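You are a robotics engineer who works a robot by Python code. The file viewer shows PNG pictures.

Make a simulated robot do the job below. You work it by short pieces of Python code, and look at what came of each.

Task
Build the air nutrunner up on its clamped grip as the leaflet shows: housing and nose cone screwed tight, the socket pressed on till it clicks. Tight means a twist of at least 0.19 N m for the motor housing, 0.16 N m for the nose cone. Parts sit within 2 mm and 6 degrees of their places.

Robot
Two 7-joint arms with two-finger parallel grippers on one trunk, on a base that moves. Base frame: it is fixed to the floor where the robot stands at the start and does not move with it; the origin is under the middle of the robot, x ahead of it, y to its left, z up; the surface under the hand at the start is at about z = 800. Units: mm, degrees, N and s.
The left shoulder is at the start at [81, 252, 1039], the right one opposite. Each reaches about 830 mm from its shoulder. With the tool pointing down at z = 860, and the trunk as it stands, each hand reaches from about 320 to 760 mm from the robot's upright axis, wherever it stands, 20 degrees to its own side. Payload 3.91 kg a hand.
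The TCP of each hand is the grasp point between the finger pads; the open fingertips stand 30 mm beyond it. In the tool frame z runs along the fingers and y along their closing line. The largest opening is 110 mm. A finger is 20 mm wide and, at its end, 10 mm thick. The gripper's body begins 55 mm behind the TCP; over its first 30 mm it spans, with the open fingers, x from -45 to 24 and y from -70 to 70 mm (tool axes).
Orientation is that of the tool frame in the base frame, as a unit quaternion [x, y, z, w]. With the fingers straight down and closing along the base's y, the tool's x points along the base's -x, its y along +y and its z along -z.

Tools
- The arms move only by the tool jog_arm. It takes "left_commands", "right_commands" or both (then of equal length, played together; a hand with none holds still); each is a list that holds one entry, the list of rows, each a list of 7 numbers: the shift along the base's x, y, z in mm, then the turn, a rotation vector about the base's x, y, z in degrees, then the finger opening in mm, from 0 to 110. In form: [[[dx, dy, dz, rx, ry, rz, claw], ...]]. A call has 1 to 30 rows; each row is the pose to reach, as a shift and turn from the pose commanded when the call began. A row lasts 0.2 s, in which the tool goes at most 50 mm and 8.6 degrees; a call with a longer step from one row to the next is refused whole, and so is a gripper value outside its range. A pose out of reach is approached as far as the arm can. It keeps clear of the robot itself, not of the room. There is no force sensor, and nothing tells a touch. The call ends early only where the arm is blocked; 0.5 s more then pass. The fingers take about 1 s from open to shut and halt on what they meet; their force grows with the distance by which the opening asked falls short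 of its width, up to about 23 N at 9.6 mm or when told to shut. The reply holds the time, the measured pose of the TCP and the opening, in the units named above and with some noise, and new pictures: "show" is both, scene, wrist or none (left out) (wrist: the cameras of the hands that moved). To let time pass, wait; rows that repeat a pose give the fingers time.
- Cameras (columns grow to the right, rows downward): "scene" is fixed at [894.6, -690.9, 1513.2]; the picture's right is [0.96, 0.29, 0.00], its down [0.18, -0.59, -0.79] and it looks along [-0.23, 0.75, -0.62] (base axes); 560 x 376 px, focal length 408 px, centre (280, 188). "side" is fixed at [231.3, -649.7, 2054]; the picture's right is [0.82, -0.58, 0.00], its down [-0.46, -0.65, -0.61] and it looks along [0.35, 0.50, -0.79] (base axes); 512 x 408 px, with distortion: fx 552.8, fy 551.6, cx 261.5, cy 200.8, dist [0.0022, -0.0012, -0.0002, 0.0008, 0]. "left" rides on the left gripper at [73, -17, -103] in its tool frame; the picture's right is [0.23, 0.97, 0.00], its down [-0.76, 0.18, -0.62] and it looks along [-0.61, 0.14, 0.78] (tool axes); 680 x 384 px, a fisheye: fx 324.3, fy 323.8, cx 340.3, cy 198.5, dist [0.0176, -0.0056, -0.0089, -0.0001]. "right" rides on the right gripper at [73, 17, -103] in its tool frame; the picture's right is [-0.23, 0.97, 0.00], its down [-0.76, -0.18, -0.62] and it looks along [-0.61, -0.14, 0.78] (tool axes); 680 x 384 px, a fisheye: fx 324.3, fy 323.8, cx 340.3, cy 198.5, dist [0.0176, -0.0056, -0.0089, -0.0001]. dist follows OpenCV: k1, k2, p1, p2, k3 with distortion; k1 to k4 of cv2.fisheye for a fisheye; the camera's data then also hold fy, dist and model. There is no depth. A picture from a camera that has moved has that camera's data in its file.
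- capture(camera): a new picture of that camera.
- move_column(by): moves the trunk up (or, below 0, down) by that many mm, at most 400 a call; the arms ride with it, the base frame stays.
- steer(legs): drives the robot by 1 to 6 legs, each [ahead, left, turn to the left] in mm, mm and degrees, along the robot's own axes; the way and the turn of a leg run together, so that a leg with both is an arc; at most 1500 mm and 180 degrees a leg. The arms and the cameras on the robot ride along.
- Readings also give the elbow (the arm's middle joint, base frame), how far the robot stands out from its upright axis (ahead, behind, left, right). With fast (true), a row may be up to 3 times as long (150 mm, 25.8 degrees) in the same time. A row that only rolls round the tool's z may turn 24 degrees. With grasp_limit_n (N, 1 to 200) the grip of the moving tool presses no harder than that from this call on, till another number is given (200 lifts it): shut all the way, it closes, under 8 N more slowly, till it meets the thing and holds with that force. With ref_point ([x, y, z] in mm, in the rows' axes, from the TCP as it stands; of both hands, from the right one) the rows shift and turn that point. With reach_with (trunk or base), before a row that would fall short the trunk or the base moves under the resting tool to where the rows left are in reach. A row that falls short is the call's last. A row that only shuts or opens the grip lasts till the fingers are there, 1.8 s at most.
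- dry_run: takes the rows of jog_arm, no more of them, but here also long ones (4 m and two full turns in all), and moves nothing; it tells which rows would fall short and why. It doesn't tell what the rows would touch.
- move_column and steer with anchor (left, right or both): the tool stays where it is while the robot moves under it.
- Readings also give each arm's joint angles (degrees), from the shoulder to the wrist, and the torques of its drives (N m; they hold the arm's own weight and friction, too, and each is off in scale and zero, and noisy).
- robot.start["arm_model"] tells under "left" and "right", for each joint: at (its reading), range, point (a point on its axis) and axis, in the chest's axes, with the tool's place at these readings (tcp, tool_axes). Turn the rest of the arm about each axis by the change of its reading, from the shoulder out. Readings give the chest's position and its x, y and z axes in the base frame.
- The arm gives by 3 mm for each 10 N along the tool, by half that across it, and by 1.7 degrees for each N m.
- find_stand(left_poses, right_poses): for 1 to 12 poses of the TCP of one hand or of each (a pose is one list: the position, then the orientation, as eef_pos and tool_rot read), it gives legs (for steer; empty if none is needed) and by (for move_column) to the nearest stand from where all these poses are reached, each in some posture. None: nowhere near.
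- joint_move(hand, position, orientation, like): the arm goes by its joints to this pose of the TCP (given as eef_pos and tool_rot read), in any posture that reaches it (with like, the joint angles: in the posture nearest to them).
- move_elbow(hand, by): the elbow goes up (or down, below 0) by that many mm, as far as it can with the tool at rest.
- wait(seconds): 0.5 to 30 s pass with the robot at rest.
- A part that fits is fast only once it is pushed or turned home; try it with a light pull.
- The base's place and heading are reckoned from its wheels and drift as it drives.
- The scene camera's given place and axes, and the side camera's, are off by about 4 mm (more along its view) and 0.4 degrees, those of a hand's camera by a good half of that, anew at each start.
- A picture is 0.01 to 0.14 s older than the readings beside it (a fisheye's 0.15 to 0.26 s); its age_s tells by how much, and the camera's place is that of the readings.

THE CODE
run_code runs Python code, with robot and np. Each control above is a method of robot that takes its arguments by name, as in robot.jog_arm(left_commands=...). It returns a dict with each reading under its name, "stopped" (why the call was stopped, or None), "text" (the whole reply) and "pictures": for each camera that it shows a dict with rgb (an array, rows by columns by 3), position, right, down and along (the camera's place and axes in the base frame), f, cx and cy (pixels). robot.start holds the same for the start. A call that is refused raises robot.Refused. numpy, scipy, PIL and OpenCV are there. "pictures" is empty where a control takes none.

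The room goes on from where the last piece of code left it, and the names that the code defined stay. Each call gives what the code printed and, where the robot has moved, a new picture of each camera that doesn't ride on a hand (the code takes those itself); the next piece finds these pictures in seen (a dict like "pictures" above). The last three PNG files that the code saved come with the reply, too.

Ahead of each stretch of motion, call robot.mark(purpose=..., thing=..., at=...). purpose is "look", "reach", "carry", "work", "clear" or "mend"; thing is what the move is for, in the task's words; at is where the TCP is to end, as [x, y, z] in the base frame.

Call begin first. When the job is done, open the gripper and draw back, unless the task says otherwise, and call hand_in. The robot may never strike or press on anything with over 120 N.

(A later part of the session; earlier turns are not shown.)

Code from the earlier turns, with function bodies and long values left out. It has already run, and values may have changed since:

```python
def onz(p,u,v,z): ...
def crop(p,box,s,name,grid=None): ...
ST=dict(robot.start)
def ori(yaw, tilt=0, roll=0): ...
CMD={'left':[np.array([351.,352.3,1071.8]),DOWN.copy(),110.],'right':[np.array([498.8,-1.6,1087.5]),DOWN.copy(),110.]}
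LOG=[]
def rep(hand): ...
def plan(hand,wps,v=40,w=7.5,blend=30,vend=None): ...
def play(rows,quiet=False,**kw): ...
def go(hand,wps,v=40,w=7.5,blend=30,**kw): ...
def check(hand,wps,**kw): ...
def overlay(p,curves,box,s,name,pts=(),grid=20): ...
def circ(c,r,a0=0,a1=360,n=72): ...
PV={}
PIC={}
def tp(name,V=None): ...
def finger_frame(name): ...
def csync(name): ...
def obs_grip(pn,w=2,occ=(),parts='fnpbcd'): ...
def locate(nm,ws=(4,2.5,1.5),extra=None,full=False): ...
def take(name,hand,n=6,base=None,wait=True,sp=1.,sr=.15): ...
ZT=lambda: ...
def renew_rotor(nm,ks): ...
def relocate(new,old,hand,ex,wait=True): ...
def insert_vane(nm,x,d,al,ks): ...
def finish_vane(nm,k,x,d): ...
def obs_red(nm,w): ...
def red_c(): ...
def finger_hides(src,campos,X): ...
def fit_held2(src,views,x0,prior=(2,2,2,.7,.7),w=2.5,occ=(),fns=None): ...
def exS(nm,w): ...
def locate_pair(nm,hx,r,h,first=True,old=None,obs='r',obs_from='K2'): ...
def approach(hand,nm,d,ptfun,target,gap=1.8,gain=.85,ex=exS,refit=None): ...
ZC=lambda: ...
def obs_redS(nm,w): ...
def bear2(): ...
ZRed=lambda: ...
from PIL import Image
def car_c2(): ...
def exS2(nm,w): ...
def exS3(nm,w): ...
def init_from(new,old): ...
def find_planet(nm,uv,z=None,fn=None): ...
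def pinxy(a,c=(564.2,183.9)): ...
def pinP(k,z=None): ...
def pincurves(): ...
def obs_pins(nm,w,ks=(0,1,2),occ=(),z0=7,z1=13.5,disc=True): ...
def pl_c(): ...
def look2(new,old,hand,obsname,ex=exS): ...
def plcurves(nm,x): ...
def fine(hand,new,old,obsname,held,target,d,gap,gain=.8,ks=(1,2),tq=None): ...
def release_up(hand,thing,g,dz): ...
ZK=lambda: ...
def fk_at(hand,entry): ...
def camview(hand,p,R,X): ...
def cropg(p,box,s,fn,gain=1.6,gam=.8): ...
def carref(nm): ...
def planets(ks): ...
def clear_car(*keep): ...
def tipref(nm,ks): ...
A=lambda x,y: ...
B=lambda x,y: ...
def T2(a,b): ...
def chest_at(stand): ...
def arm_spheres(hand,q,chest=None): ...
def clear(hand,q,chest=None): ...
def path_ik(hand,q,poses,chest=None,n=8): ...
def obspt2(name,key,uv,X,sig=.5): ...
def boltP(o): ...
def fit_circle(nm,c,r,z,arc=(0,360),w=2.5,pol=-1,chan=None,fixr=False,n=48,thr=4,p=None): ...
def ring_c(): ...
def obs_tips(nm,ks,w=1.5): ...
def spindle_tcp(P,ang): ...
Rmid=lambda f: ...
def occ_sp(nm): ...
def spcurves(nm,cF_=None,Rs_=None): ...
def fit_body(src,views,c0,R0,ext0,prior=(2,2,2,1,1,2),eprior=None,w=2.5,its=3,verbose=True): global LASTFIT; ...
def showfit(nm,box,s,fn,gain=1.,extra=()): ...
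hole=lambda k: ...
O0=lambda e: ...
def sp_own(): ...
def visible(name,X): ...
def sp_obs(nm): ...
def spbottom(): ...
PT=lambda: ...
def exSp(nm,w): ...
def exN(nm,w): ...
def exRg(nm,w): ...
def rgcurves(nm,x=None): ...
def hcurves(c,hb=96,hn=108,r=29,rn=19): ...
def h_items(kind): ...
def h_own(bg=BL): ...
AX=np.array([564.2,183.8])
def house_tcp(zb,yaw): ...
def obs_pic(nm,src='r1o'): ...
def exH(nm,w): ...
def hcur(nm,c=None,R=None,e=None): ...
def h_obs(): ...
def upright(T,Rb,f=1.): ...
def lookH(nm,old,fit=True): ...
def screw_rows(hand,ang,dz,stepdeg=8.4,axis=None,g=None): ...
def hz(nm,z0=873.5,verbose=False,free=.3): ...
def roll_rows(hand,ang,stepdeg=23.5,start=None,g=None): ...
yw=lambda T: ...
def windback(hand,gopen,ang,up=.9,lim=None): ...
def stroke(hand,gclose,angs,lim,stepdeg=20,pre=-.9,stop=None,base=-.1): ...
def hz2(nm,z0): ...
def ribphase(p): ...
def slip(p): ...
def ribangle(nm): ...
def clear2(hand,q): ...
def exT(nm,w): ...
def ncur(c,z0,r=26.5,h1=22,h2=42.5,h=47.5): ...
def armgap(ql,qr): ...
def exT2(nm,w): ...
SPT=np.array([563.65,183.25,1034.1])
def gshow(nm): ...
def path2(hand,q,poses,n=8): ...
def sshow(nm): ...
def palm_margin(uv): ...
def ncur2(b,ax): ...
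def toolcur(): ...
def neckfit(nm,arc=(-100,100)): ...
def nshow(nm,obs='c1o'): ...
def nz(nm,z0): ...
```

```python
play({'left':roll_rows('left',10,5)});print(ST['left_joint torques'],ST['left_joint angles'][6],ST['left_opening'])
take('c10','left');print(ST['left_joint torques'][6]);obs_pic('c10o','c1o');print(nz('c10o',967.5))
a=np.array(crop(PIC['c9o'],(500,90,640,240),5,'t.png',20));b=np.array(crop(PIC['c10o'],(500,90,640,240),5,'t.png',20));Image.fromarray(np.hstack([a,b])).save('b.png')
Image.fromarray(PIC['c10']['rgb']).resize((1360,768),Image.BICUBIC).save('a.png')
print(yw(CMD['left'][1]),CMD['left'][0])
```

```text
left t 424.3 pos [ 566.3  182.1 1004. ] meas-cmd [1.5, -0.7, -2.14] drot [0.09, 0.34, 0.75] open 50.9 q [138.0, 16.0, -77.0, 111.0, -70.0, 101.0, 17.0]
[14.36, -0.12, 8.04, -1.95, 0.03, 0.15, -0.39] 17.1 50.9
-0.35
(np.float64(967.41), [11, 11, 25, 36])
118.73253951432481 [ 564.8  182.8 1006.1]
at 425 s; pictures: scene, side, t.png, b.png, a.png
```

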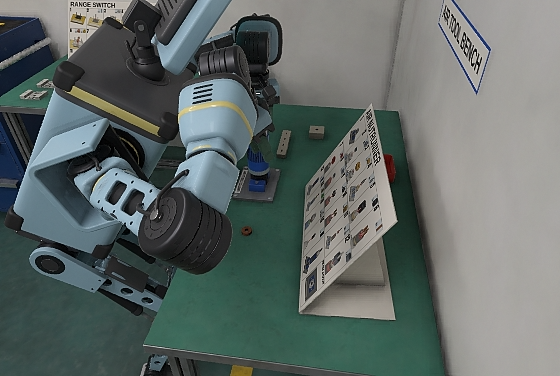

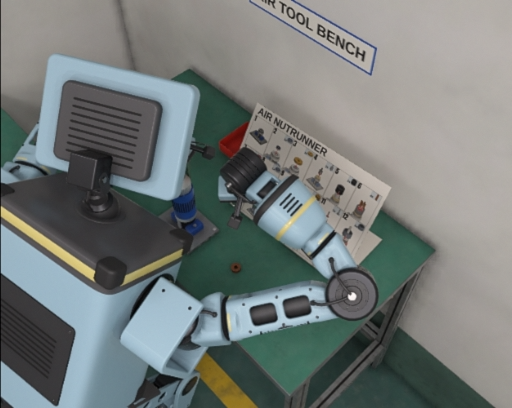

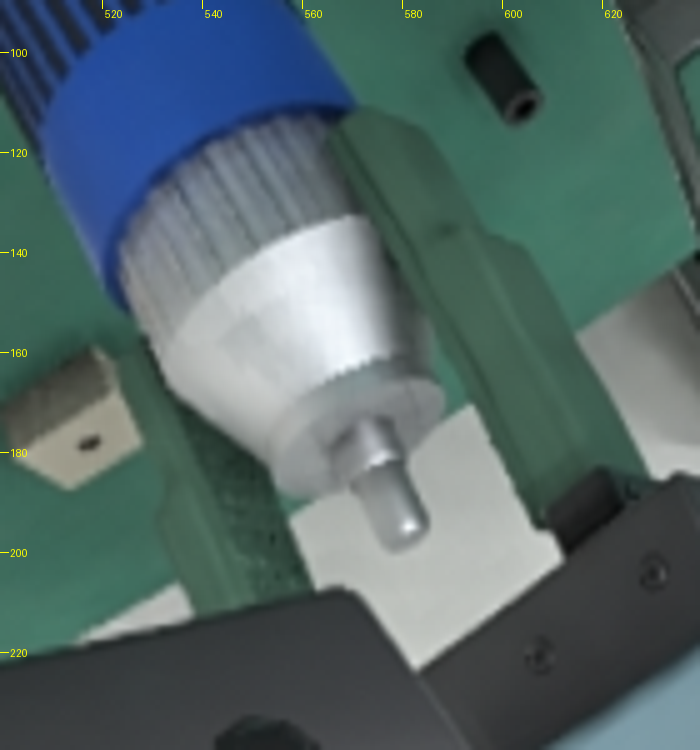

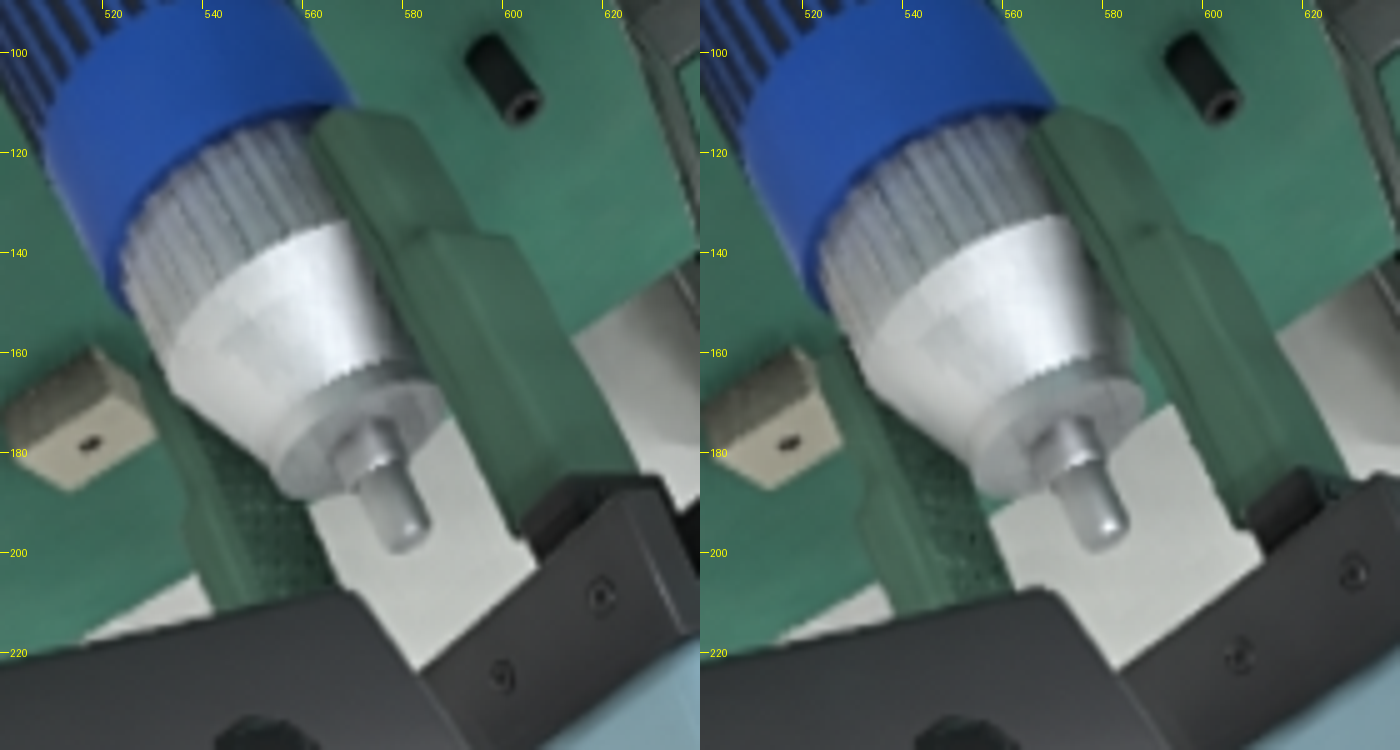

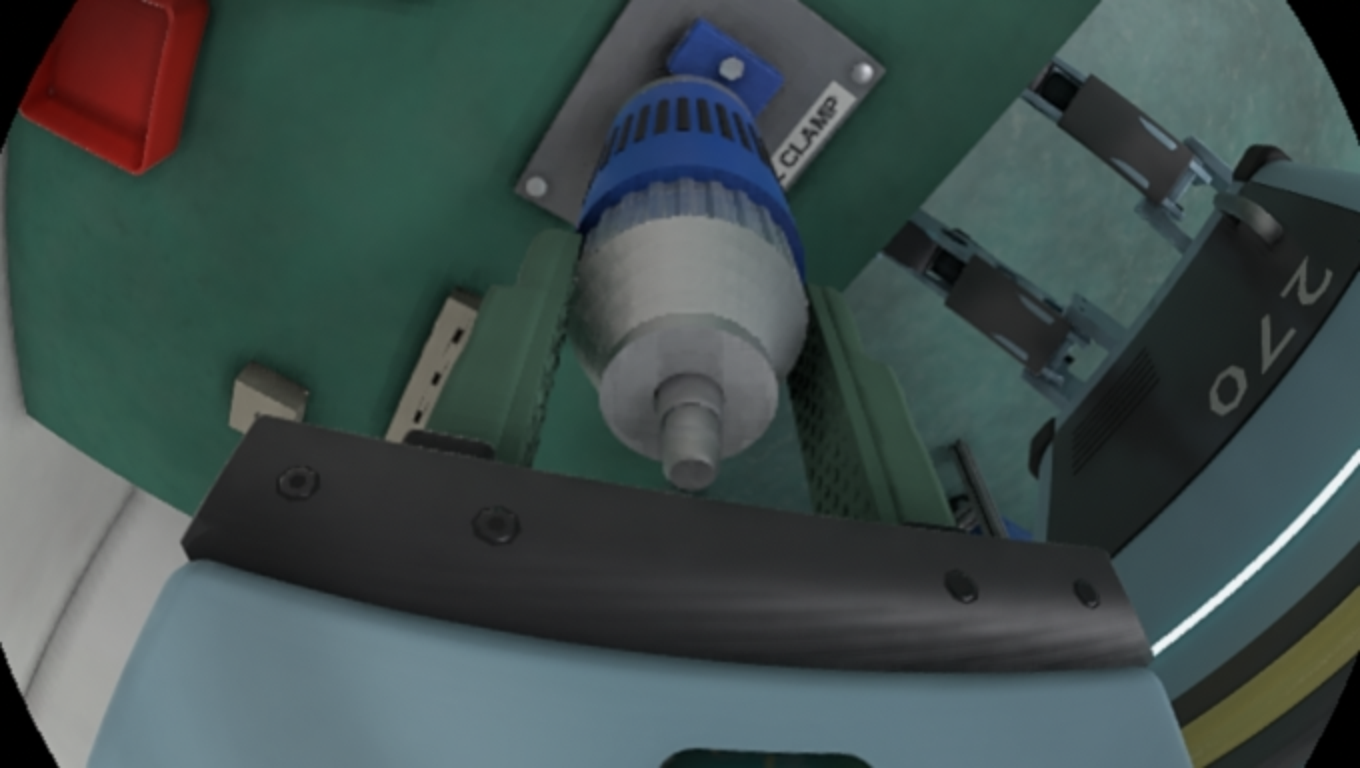

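```python
L=[(round(l['time'],1),l['left_joint angles'][6],l['left_joint torques'][6],l['left_opening']) for l in LOG if 'left_joint torques' in l and l['time']>285]
last=None
for x in L:
    print(x,end=' ')
```

```text
(288.2, 0.5, -0.19, 57.8) (288.7, 0.5, -0.17, 57.8) (293.1, -158.3, -0.06, 57.8) (293.6, -158.3, -0.15, 57.8) (294.5, -158.2, -0.03, 76.4) (295.0, -158.1, -0.12, 76.4) (298.5, 150.9, -0.16, 76.4) (299.0, 150.8, -0.14, 76.4) (300.3, 151.9, -0.16, 58.2) (304.7, -156.6, -0.02, 58.2) (305.2, -156.6, 0.01, 58.2) (309.5, 153.6, -0.13, 74.8) (310.9, 153.3, -0.07, 58.6) (315.2, -155.6, -0.03, 58.6) (315.7, -155.5, -0.05, 58.6) (319.6, 153.8, -0.16, 74.3) (321.4, 153.8, -0.15, 57.6) (324.1, -36.4, -0.09, 57.6) (325.7, -155.9, -0.16, 57.6) (326.2, -155.9, -0.13, 57.6) (330.0, 153.1, -0.05, 73.4) (331.2, 153.2, -0.07, 58.6) (332.9, 79.5, -0.2, 58.6) (334.0, 21.9, -0.3, 58.6) (334.5, 21.8, -0.26, 58.6) (335.5, 3.1, -0.32, 57.9) (336.0, 3.2, -0.27, 57.9) (336.6, 3.2, -0.4, 57.9) (337.4, -8.0, -0.61, 58.4) (337.9, -8.0, -0.56, 58.1) (340.3, 8.0, -0.17, 78.2) (342.5, 50.1, -0.16, 80.1) (343.0, 50.1, -0.15, 80.1) (344.5, 52.0, -0.15, 69.9) (345.0, 52.0, -0.08, 69.9) (345.7, 52.0, -0.15, 51.2) (346.2, 52.0, -0.11, 51.2) (348.9, 41.8, -0.06, 51.2) (349.4, 41.8, -0.08, 51.2) (350.4, 41.8, -0.12, 51.2) (350.9, 41.8, -0.14, 51.2) (351.6, 41.8, -0.1, 51.2) (352.1, 41.8, -0.17, 51.2) (353.1, 41.8, -0.09, 51.2) (353.6, 41.8, -0.11, 51.2) (355.0, 41.8, -0.06, 51.2) (355.5, 41.8, -0.05, 51.2) (356.3, 41.8, -0.08, 51.2) (358.2, 41.9, -0.07, 51.2) (362.6, 41.9, -0.08, 51.2) (363.1, 41.9, -0.12, 51.2) (364.1, 41.9, -0.11, 51.2) (364.6, 41.9, -0.08, 51.2) (365.3, 41.9, -0.13, 51.2) (365.8, 41.9, -0.07, 51.2) (370.3, 42.0, -0.07, 51.2) (370.8, 42.0, -0.09, 51.2) (371.8, 42.0, -0.12,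 51.2) (372.3, 42.0, -0.06, 51.2) (373.3, 42.0, -0.11, 51.2) (374.5, 42.0, -0.12, 51.2) (375.0, 42.0, -0.14, 51.2) (375.6, 42.0, -0.1, 51.2) (377.5, 42.0, -0.11, 51.2) (380.8, 149.9, -0.14, 51.2) (381.3, 149.7, -0.14, 51.2) (382.4, 151.9, -0.13, 51.2) (382.9, 151.9, -0.09, 51.2) (383.9, 152.5, -0.08, 51.2) (384.4, 152.5, -0.1, 51.2) (385.3, 152.8, -0.08, 51.2) (385.9, 152.9, -0.04, 51.2) (386.4, 152.9, -0.05, 51.2) (387.1, 153.0, -0.08, 51.2) (387.6, 153.0, -0.12, 51.2) (388.1, 153.0, -0.05, 51.2) (390.5, 73.6, -0.15, 50.9) (396.4, -152.0, -0.19, 50.9) (396.9, -152.0, -0.14, 50.9) (400.8, 154.6, -0.17, 66.1) (401.3, 154.6, -0.18, 66.1) (402.1, 154.5, -0.15, 51.1) (404.4, 2.6, -0.13, 50.9) (406.4, -151.4, -0.17, 50.9) (410.3, 154.1, -0.15, 66.3) (411.1, 154.2, -0.15, 51.1) (413.2, 27.3, -0.17, 51.0) (414.3, -32.7, -0.15, 51.0) (415.3, -92.8, -0.11, 51.0) (416.3, -152.1, -0.18, 51.0) (420.1, 155.6, -0.13, 65.6) (420.7, 155.6, -0.13, 51.4) (421.7, 111.0, -0.2, 51.4) (422.5, 69.0, -0.12, 51.4) (423.5, 26.8, -0.46, 51.4) (424.3, 17.1, -0.39, 50.9) (424.8, 17.1, -0.35, 50.7)
at 425 s; pictures: none, as the robot has not moved
```

```python
SK=np.array(PV['socket'][:2]);q0=ST['left_joint angles'];c0,R0,_=CMD['left']
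for yaw in (20,40,60,80):
  for tilt in (0,-10,10):
    R=ori(yaw,tilt);pg=np.r_[SK,ZT()+20]-R[:,2]*23.6
    q,e,m,w,qs=path2('left',q0,[(c0+[0,0,70],R0),(np.array([500,350,1020.]),R),(pg-R[:,2]*55,R),(pg,R)],5)
    pa=np.r_[AX,1043+20]-R[:,2]*23.6
    q2,e2,m2,w2,qs2=path2('left',q,[(pg+[0,0,60],R),(np.array([520,300,1085.]),R),(pa,R)],5)
    print(yaw,tilt,q.round(),e,m,w['table'],'| back',q2.round(),e2,m2,armgap(q2,ST['right_joint angles']))
```

```text
20 0 [ 100.   72.  -65.  138.  -93.   97. -116.] 0.1 0 (-8, 'fing') | back [143.  13. -68. 102. -65. 110. -83.] 0.1 0 (62, 'body', 'body')
20 -10 [ 105.   68.  -70.  131.  -85.  101. -118.] 0.4 0 (-8, 'fing') | back [143.  13. -71.  96. -57. 110. -87.] 0.2 0 (66, 'body', 'body')
20 10 [  95.   76.  -62.  144. -103.   92. -113.] 20.9 0 (-9, 'fing') | back [143.  13. -66. 109. -72. 111. -80.] 5.2 0 (61, 'body', 'body')
40 0 [100.  72. -65. 138. -93.  97. -96.] 0.1 0 (-8, 'fing') | back [143.  13. -68. 102. -65. 110. -63.] 0.1 0 (67, 'body', 'body')
40 -10 [  98.   69.  -63.  131.  -85.  100. -100.] 0.2 0 (-8, 'fing') | back [139.  14. -67.  98. -59. 110. -65.] 0.1 0 (77, 'body', 'body')
40 10 [ 102.   73.  -69.  144. -103.   95.  -91.] 20.2 0 (-9, 'fing') | back [146.  12. -70. 107. -70. 111. -61.] 5.0 0 (57, 'body', 'body')
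60 0 [100.  72. -65. 138. -93.  97. -76.] 0.0 0 (-8, 'fing') | back [143.  13. -68. 102. -65. 110. -43.] 0.1 0 (64, 'cam', 'body')
60 -10 [ 96.  72. -61. 132. -85.  96. -82.] 0.0 2 (-8, 'fing') | back [136.  15. -63. 101. -62. 110. -44.] 0.1 0 (80, 'cam', 'body')
60 10 [ 108.   71.  -76.  144. -102.   98.  -69.] 9.6 0 (-8, 'fing') | back [148.  11. -73. 104. -67. 111. -42.] 0.9 0 (50, 'cam', 'body')
80 0 [104.  72. -70. 138. -93.  95. -56.] 0.0 2 (-8, 'fing') | back [143.  13. -68. 102. -65. 110. -23.] 0.1 0 (50, 'cam', 'body')
80 -10 [ 99.  75. -65. 133. -85.  91. -64.] 0.0 7 (-8, 'fing') | back [137.  17. -63. 103. -64. 107. -24.] 0.0 3 (74, 'cam', 'body')
80 10 [ 113.   68.  -80.  143. -100.  100.  -48.] 0.1 0 (-8, 'fing') | back [150.  11. -76. 101. -64. 111. -24.] 0.1 0 (26, 'cam', 'body')
at 425 s; pictures: none, as the robot has not moved
```

```python
for yaw,tilt in ((45,0),(45,-10),(60,-10)):
    R=ori(yaw,tilt);pg=np.r_[SK,ZT()+20]-R[:,2]*23.6
    wps=[(c0+[0,0,72],R0,62),(np.array([535,275,1068.]),ori((yaw+118)/2,tilt/2),48),(pg-R[:,2]*55,R,40),(pg,R,34)]
    print(yaw,tilt);check('left',wps,v=40,blend=25)
    rows=plan('left',wps,v=40,blend=25);q,e,m,w,qs=path2('left',q0,[(r[0],r[1]) for r in rows],1);print(e,m,w,[int(x[5]) for x in qs],[int(x[3]) for x in qs])
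```

```text
45 0
16 rows; every row is in reach
0.0 1 {'leaf': (186, 'fing'), 'wall': (365, 'cam'), 'table': (-8, 'fing'), 'tool': (45, 'body')} [102, 105, 107, 109, 110, 111, 113, 113, 113, 112, 111, 109, 106, 102, 98, 97] [108, 104, 105, 107, 109, 111, 113, 118, 123, 128, 131, 134, 136, 137, 138, 138]
45 -10
16 rows; every row is in reach
0.0 4 {'leaf': (187, 'fing'), 'wall': (365, 'cam'), 'table': (-8, 'fing'), 'tool': (45, 'body')} [102, 105, 107, 108, 108, 110, 110, 111, 111, 111, 110, 109, 107, 104, 101, 99] [108, 104, 105, 108, 110, 112, 113, 117, 121, 124, 126, 128, 128, 129, 130, 130]
60 -10
15 rows; every row is in reach
0.0 5 {'leaf': (187, 'fing'), 'wall': (365, 'cam'), 'table': (-8, 'fing'), 'tool': (45, 'body')} [102, 105, 107, 107, 108, 109, 109, 109, 108, 107, 106, 104, 100, 97, 95] [108, 104, 106, 109, 111, 114, 118, 122, 125, 127, 129, 129, 130, 131, 131]
at 425 s; pictures: scene, side
```

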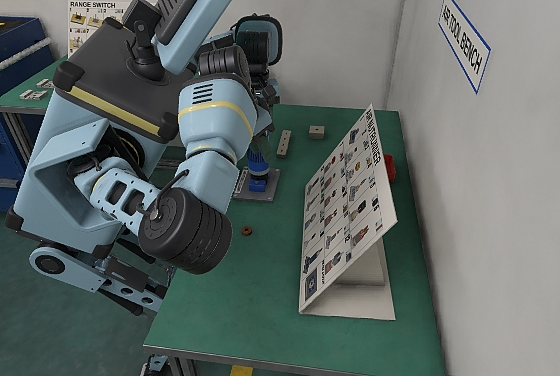

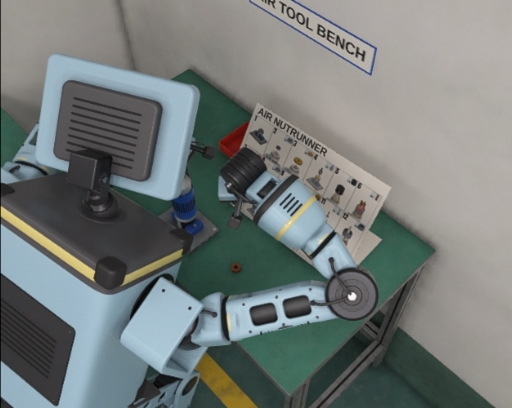

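```python
c0,R0,_=CMD['left'];u=-R0[:,0]
RK=ori(45);pg=np.r_[SK,ZT()+12+31.6]
robot.mark(purpose='clear',thing='nose cone',at=(c0+u*70+[0,0,18]).round(1).tolist())
play({'left':[(c0,R0,57),(c0+[0,0,1.5],R0,66)]},quiet=True);print(ST['left_opening'],ST['left_joint torques'][6])
wps=[(c0+u*65+[0,0,18],R0,66),(pg+[8,-18,85],ori(52),42),(pg+[0,0,52],RK,40)]
rows=plan('left',wps,v=38,blend=35);q,e,m,w,qs=path2('left',ST['left_joint angles'],[(r[0],r[1]) for r in rows],1);print(len(rows),e,m,w)
print([(np.round(r[0]).tolist(),round(yw(r[1])),round(r[2])) for r in rows])
if e<1 and w['tool'][0]>12:
    robot.mark(purpose='reach',thing='socket',at=pg.round(1).tolist())
    play({'left':rows})
    take('k1','left');obs_pic('k1o','c1o')
    Image.fromarray(PIC['k1']['rgb']).resize((1360,768),Image.BICUBIC).save('a.png')
    crop(PIC['k1o'],(440,20,660,240),5,'b.png',20)
```

```text
65.4 -0.14
13 0.0 7 {'leaf': (186, 'fing'), 'wall': (373, 'cam'), 'table': (44, 'fing'), 'tool': (29, 'body')}
[([553.0, 204.0, 1014.0], 119, 66), ([536.0, 236.0, 1019.0], 119, 66), ([526.0, 258.0, 1014.0], 112, 64), ([518.0, 277.0, 1004.0], 105, 61), ([509.0, 297.0, 994.0], 97, 58), ([501.0, 317.0, 983.0], 90, 56), ([492.0, 337.0, 973.0], 83, 53), ([484.0, 357.0, 962.0], 75, 50), ([476.0, 377.0, 952.0], 68, 48), ([467.0, 397.0, 941.0], 61, 45), ([459.0, 416.0, 930.0], 53, 42), ([452.0, 431.0, 908.0], 48, 41), ([449.0, 438.0, 896.0], 45, 40)]
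left t 429.0 pos [448.6 439.6 892.5] meas-cmd [-0.7, 1.62, -3.51] drot [-0.02, -0.26, 0.28] open 40.7 q [116.0, 72.0, -73.0, 138.0, -84.0, 98.0, -90.0]
at 430 s; pictures: scene, side, a.png, b.png
```

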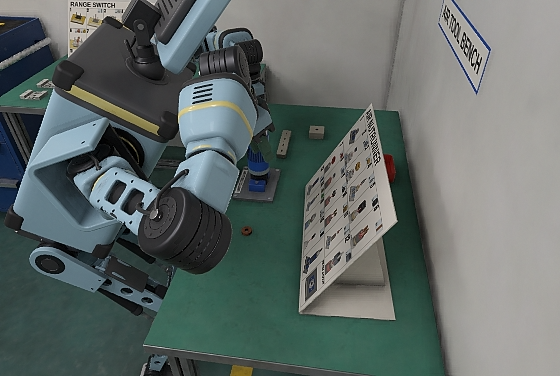

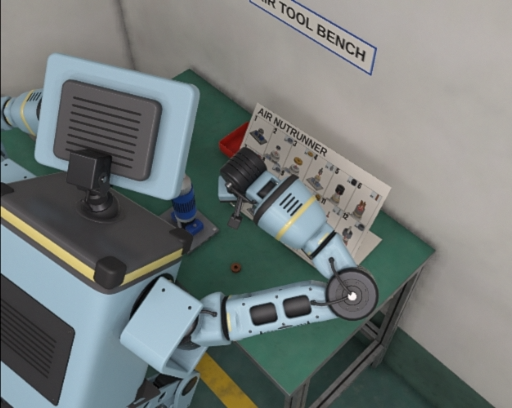

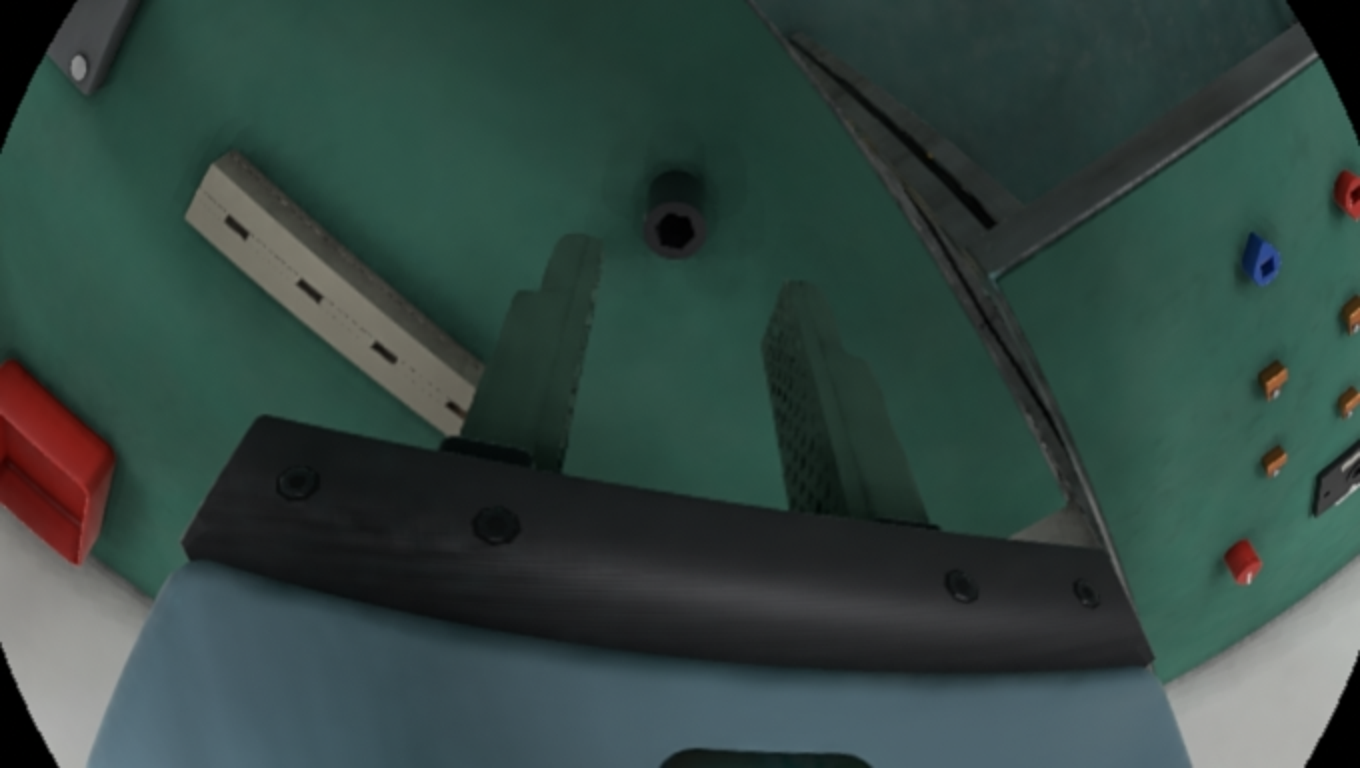

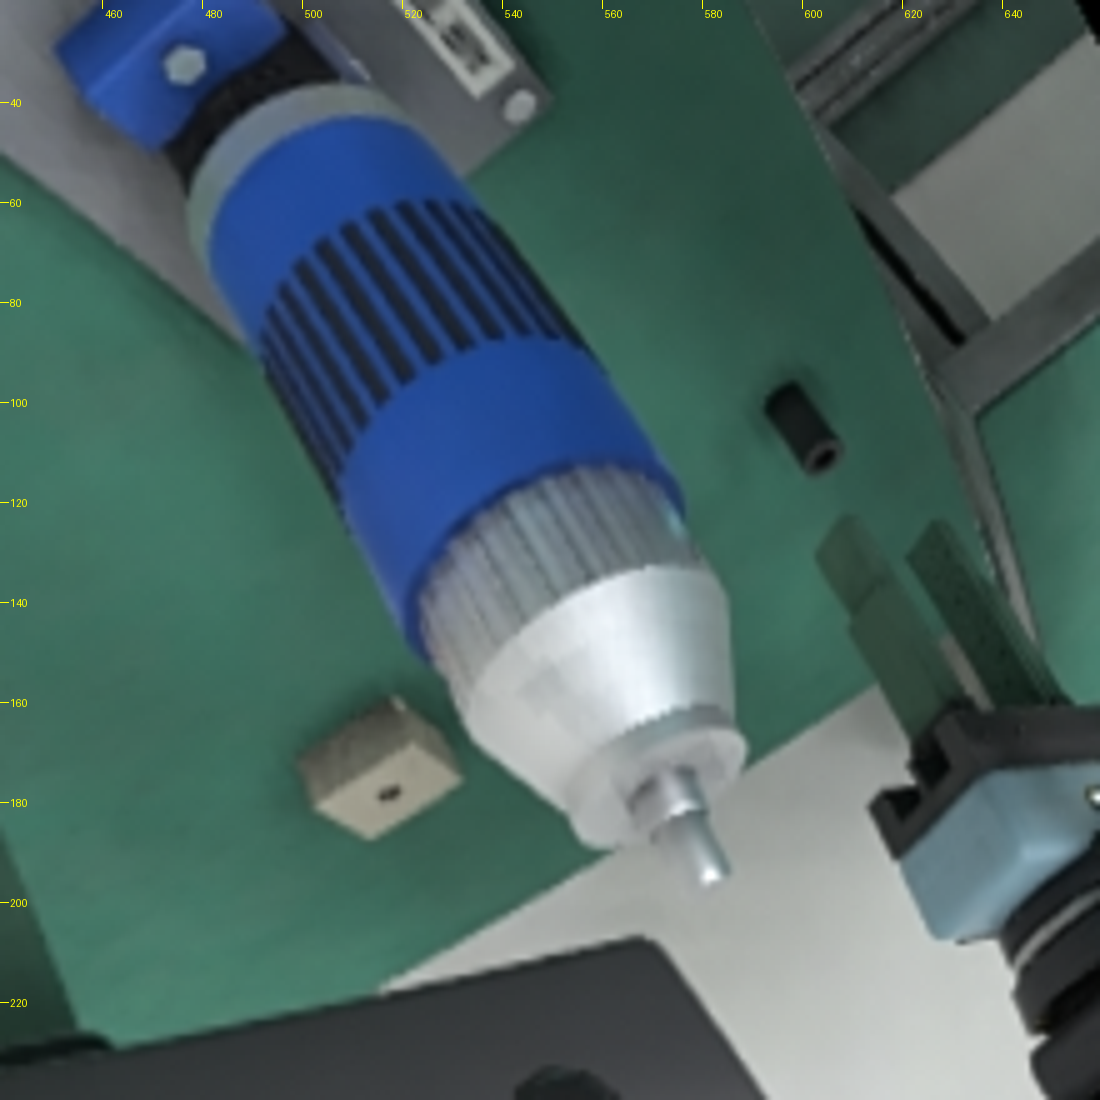

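```python
init_from('k1','g1l');t,T=finger_frame('k1');print(t,PIC['k1']['fk'][0],np.degrees(T[:2,2]));PIC['k1']['novis']=True
s0=onz(tp('k1'),337.5,115,ZT()+28.4);print(s0)
itK=[('c',lambda e:(0,0,e[0]),lambda e:e[1],(60,300),dict(chan=(-1,2,-1))),('c',lambda e:(0,0,e[0]),lambda e:e[1],(-50,50),dict(pol=-1,thr=2)),('c',O0,lambda e:e[1],(-70,70),dict(chan=(0,1,0),thr=1.5)),('s',lambda e:e[1],3,24,1,dict(chan=(0,1,0),thr=1.5)),('s',lambda e:e[1],3,24,-1,dict(chan=(0,1,0),thr=1.5))]
cK,_,eK=fit_body(None,{'k1':itK},np.r_[s0[:2],ZT()],np.eye(3),[28.4,8.3],prior=(2,2,.01,.01,.01,.01),eprior=[.5,1]);print(cK,eK)
showfit('k1',(305,70,375,140),12,'c.png',2.)
csync('k1');pg=np.r_[cK[:2],ZT()+12+31.6]
go('left',[(pg,RK,32)],v=26)
relocate('k2','k1','left',None);PIC['k2']['novis']=True
cK2,_,eK2=fit_body(None,{'k2':itK},cK,np.eye(3),eK,prior=(2,2,.3,.01,.01,.01),eprior=[.3,.3],w=4);t,T=finger_frame('k2');print(cK2,eK2,(cK2-t)@T)
showfit('k2',(285,100,405,220),8,'a.png',2.)
```

```text
[449.  440.6 895.8] [449.4 439.2 892.6] [ 0.3 -0.2]
[451.9 439.4 828.8]
body d [0.31, 0.08, 0.0, -0.0, -0.0, -0.0] ext [28.61, 8.96] sd [0.1, 0.11, 0.01, 0.01, 0.01, 0.01, 0.3, 0.06] [('k1', 10, -0.04), ('k1', 11, -0.02), ('k1', 15, 0.0), ('k1', 13, 0.63), ('k1', 14, 0.07)]
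[452.3 439.4 800.4] [28.6  9. ]
left t 430.8 pos [451.4 435.5 840. ] meas-cmd [-0.86, -3.94, -4.01] drot [0.51, -0.04, 0.43] open 31.5 q [109.0, 72.0, -77.0, 138.0, -94.0, 93.0, -90.0]
body d [-0.62, -1.01, -0.04, 0.0, 0.0, -0.0] ext [28.42, 8.06] sd [0.12, 0.19, 0.31, 0.01, 0.01, 0.01, 0.22, 0.07] [('k2', 12, -0.02), ('k2', 17, -0.06), ('k2', 14, 0.21), ('k2', 12, 0.07)]
[451.6 438.4 800.4] [28.4  8.1] [ 0.  -0.3 43.4]
at 431 s; pictures: scene, side, c.png, a.png
```

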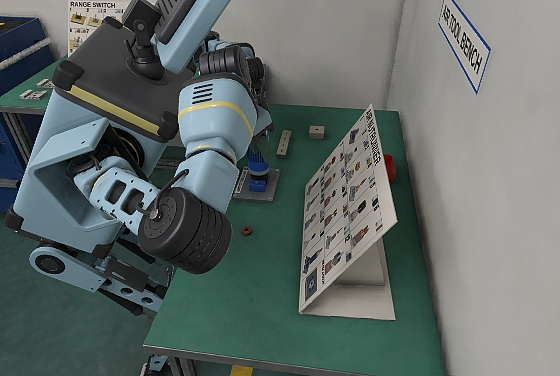

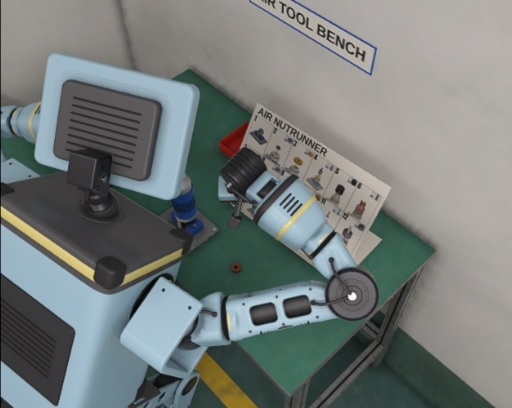

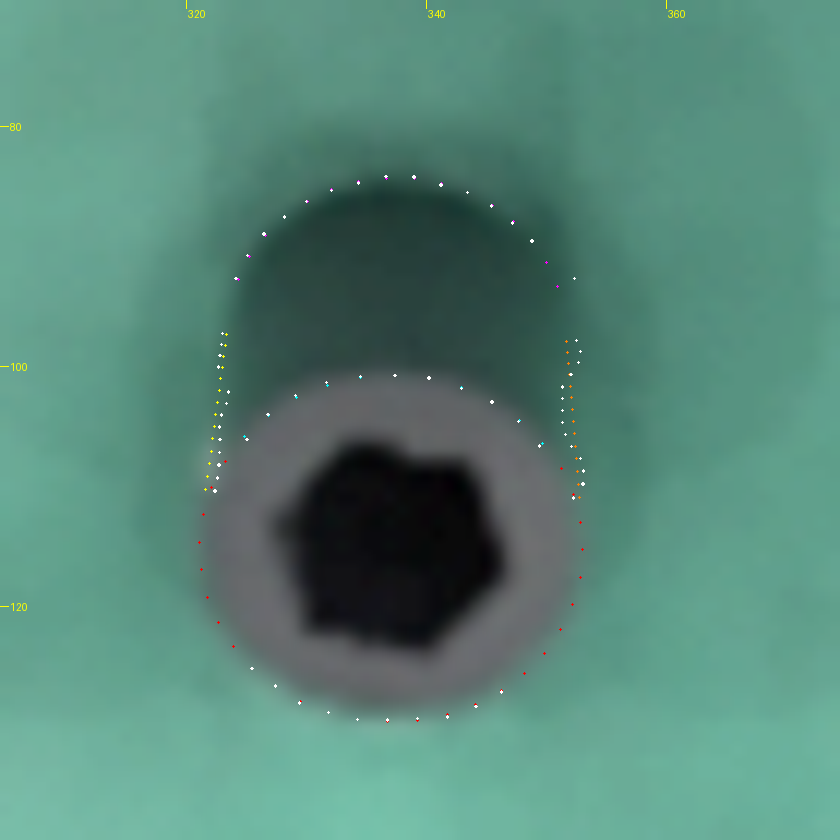

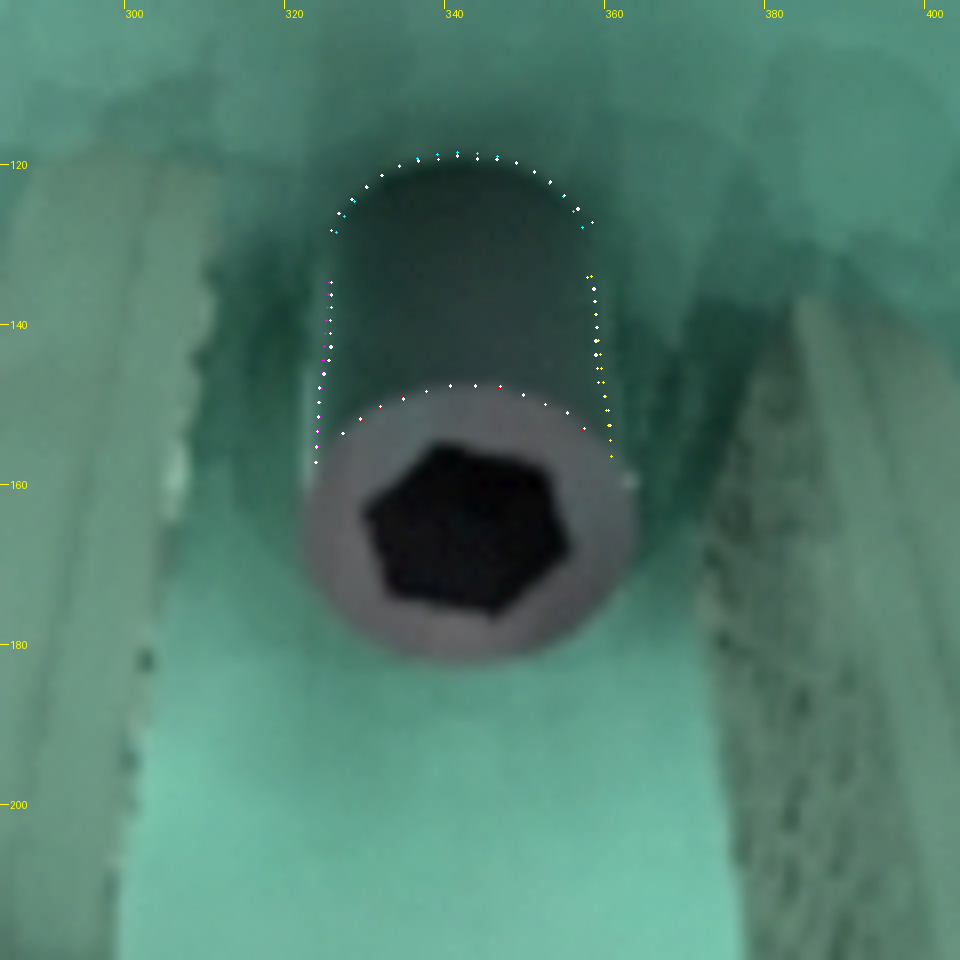

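```python
csync('k2');c,R,g=CMD['left']
play({'left':[(c,R,21),(c,R,6)]})
relocate('k3','k2','left',None);PIC['k3']['novis']=True
itK=[('c',lambda e:(0,0,e[0]),lambda e:e[1],(125,235),dict(chan=(0,1,0),thr=1.5)),('c',lambda e:(0,0,e[0]),lambda e:e[1],(-55,55),dict(pol=-1,thr=1.5)),('c',O0,lambda e:e[1],(-60,60),dict(chan=(0,1,0),thr=1.))]
crop(cropg(PIC['k3'],0,0,0,2.),(295,105,395,205),9,'c.png',10)
t,T=finger_frame('k3');hK=(cK2-t)@T;hK[1]=0.1;QK=T.T.copy();print(hK,ST['left_opening'])
csync('k3');RKp=T.copy();pA=np.r_[SPT[:2],1043.]-RKp@hK
wps=[(t+[2,-2,55],RKp,6),(np.array([545,275,1082.]),RKp,6),(pA,RKp,6)]
r=check('left',wps,v=40,blend=40)
if 14<ST['left_opening']<20 and 'every row is in reach' in r['text']:
    robot.mark(purpose='carry',thing='socket onto the spindle',at=(pA-[0,0,21]).round(1).tolist())
    go('left',wps,v=40,blend=40)
    take('k4','left');obs_pic('k4o','c1o')
    Image.fromarray(PIC['k4']['rgb']).resize((1360,768),Image.BICUBIC).save('a.png')
    crop(PIC['k4o'],(540,150,650,270),8,'b.png',10)
```

```text
left t 432.0 pos [451.5 435.4 840.2] meas-cmd [0.2, -3.1, -3.52] drot [0.28, 0.11, 0.38] open 17.2 q [109.0, 72.0, -77.0, 138.0, -94.0, 93.0, -90.0]
[ 0.   0.1 43.4] 17.1
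12 rows; every row is in reach
left t 435.4 pos [ 565.9  181.5 1085. ] meas-cmd [2.28, -1.51, -1.36] drot [0.38, 0.15, 0.38] open 17.1 q [151.0, 16.0, -78.0, 102.0, -59.0, 102.0, -62.0]
at 436 s; pictures: scene, side, c.png, a.png, b.png
```

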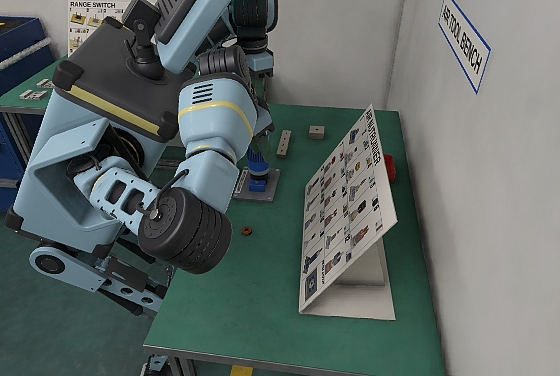

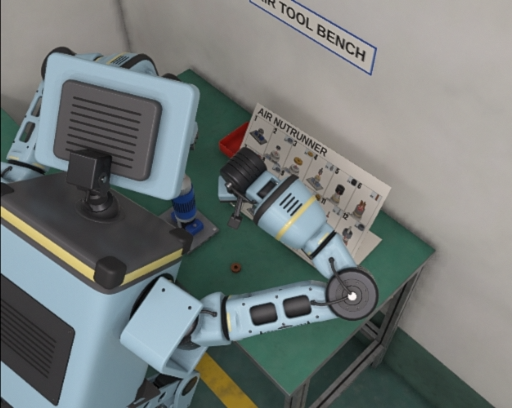

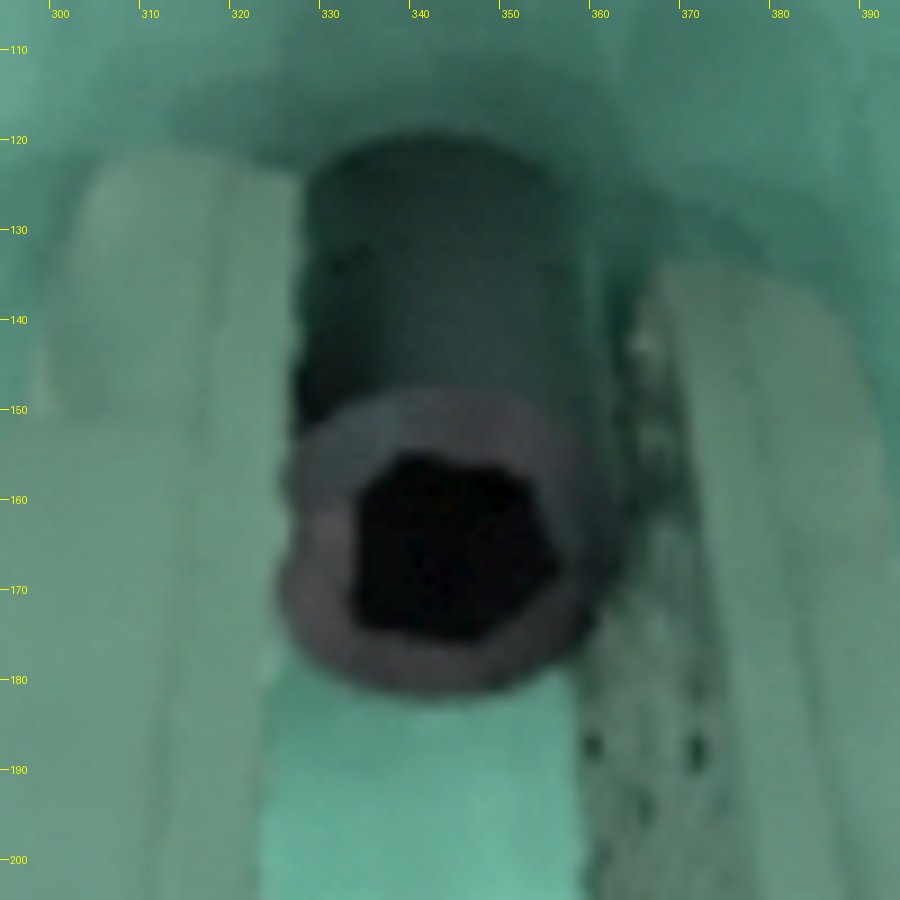

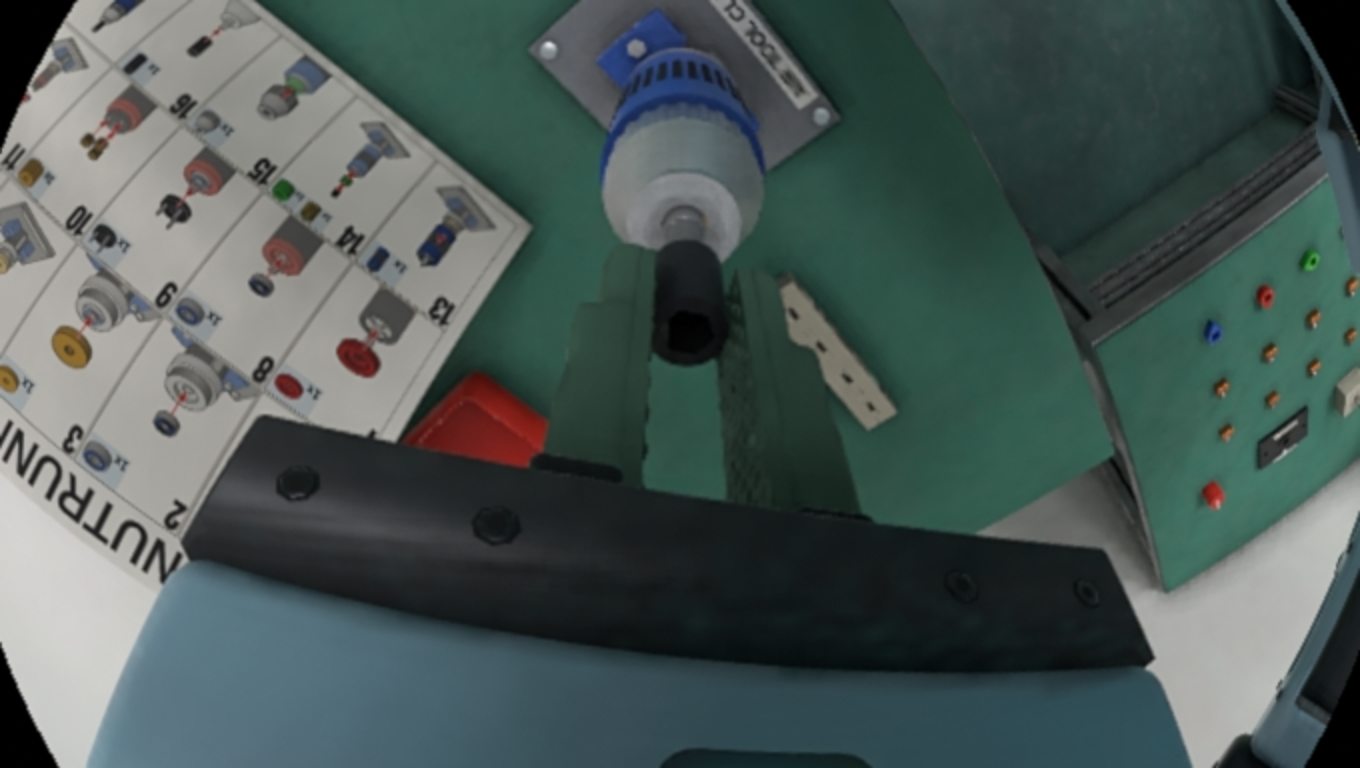

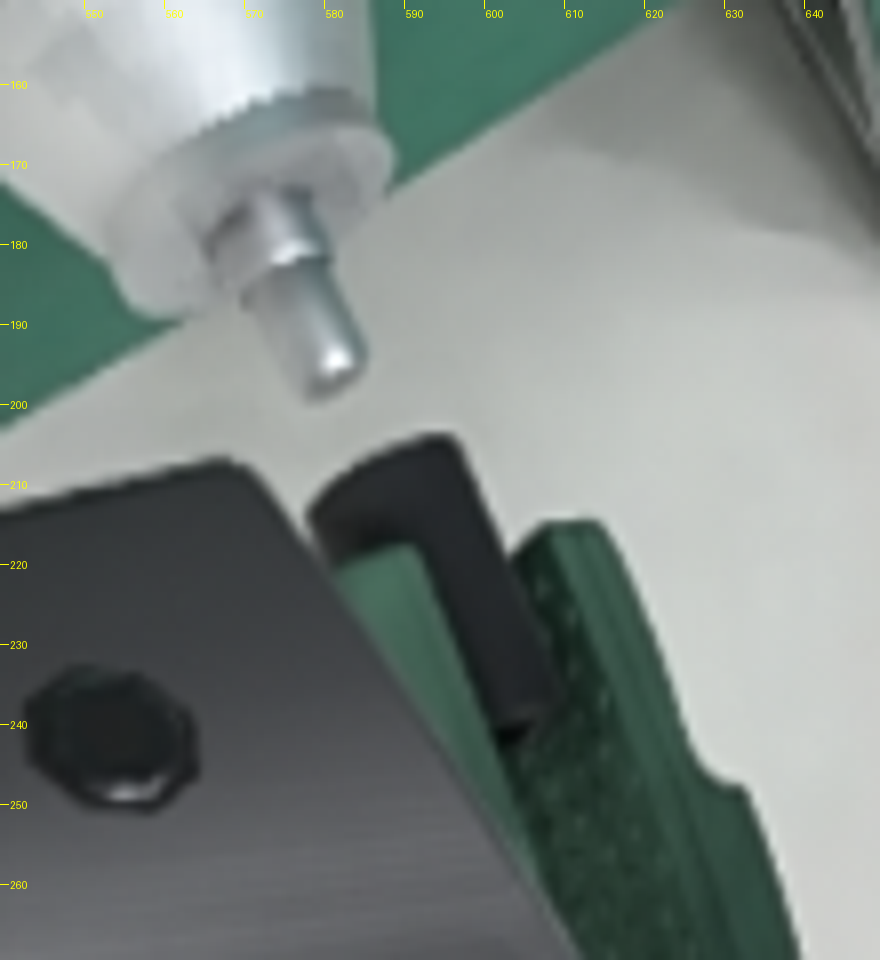

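```python
def exK(nm,w): PIC[nm]['occ']=[(AX,31,868,990),(AX,18,990,1015),(AX,10,1015,1075)];obs_grip(nm,min(w,2),parts='c')
init_from('k4','c4');a=finger_frame('k4')[0];locate('k4',extra=exK);t,T=finger_frame('k4');print(a,t,np.degrees(T[:2,2]))
kb=t+T@hK;print(kb)
def kcur(b,ax,r=8.55): return [circ(b,r,n=48),circ(b+ax*28.4,r,n=48)]
def spcur(S,zn=1014.8): return [circ(S,3.7,n=24),circ(S-[0,0,1],4.7,n=24),circ(S-[0,0,12.6],6,n=30),circ(np.r_[564.0,183.5,zn],16.4),circ(np.r_[564.0,183.5,zn],6.7,n=30)]
overlay(cropg(tp('k4'),0,0,0,1.5),kcur(kb,T@QK[:,2])+spcur(SPT),(295,75,395,190),9,'a.png')
overlay(tp('k4o'),kcur(kb,T@QK[:,2])+spcur(SPT),(545,155,625,250),11,'b.png')
```

```text
[ 564.3  182.9 1088.3] [ 562.   181.9 1088. ] [0.2 0.4]
[ 562.1  182.3 1044.6]
at 436 s; pictures: a.png, b.png
```

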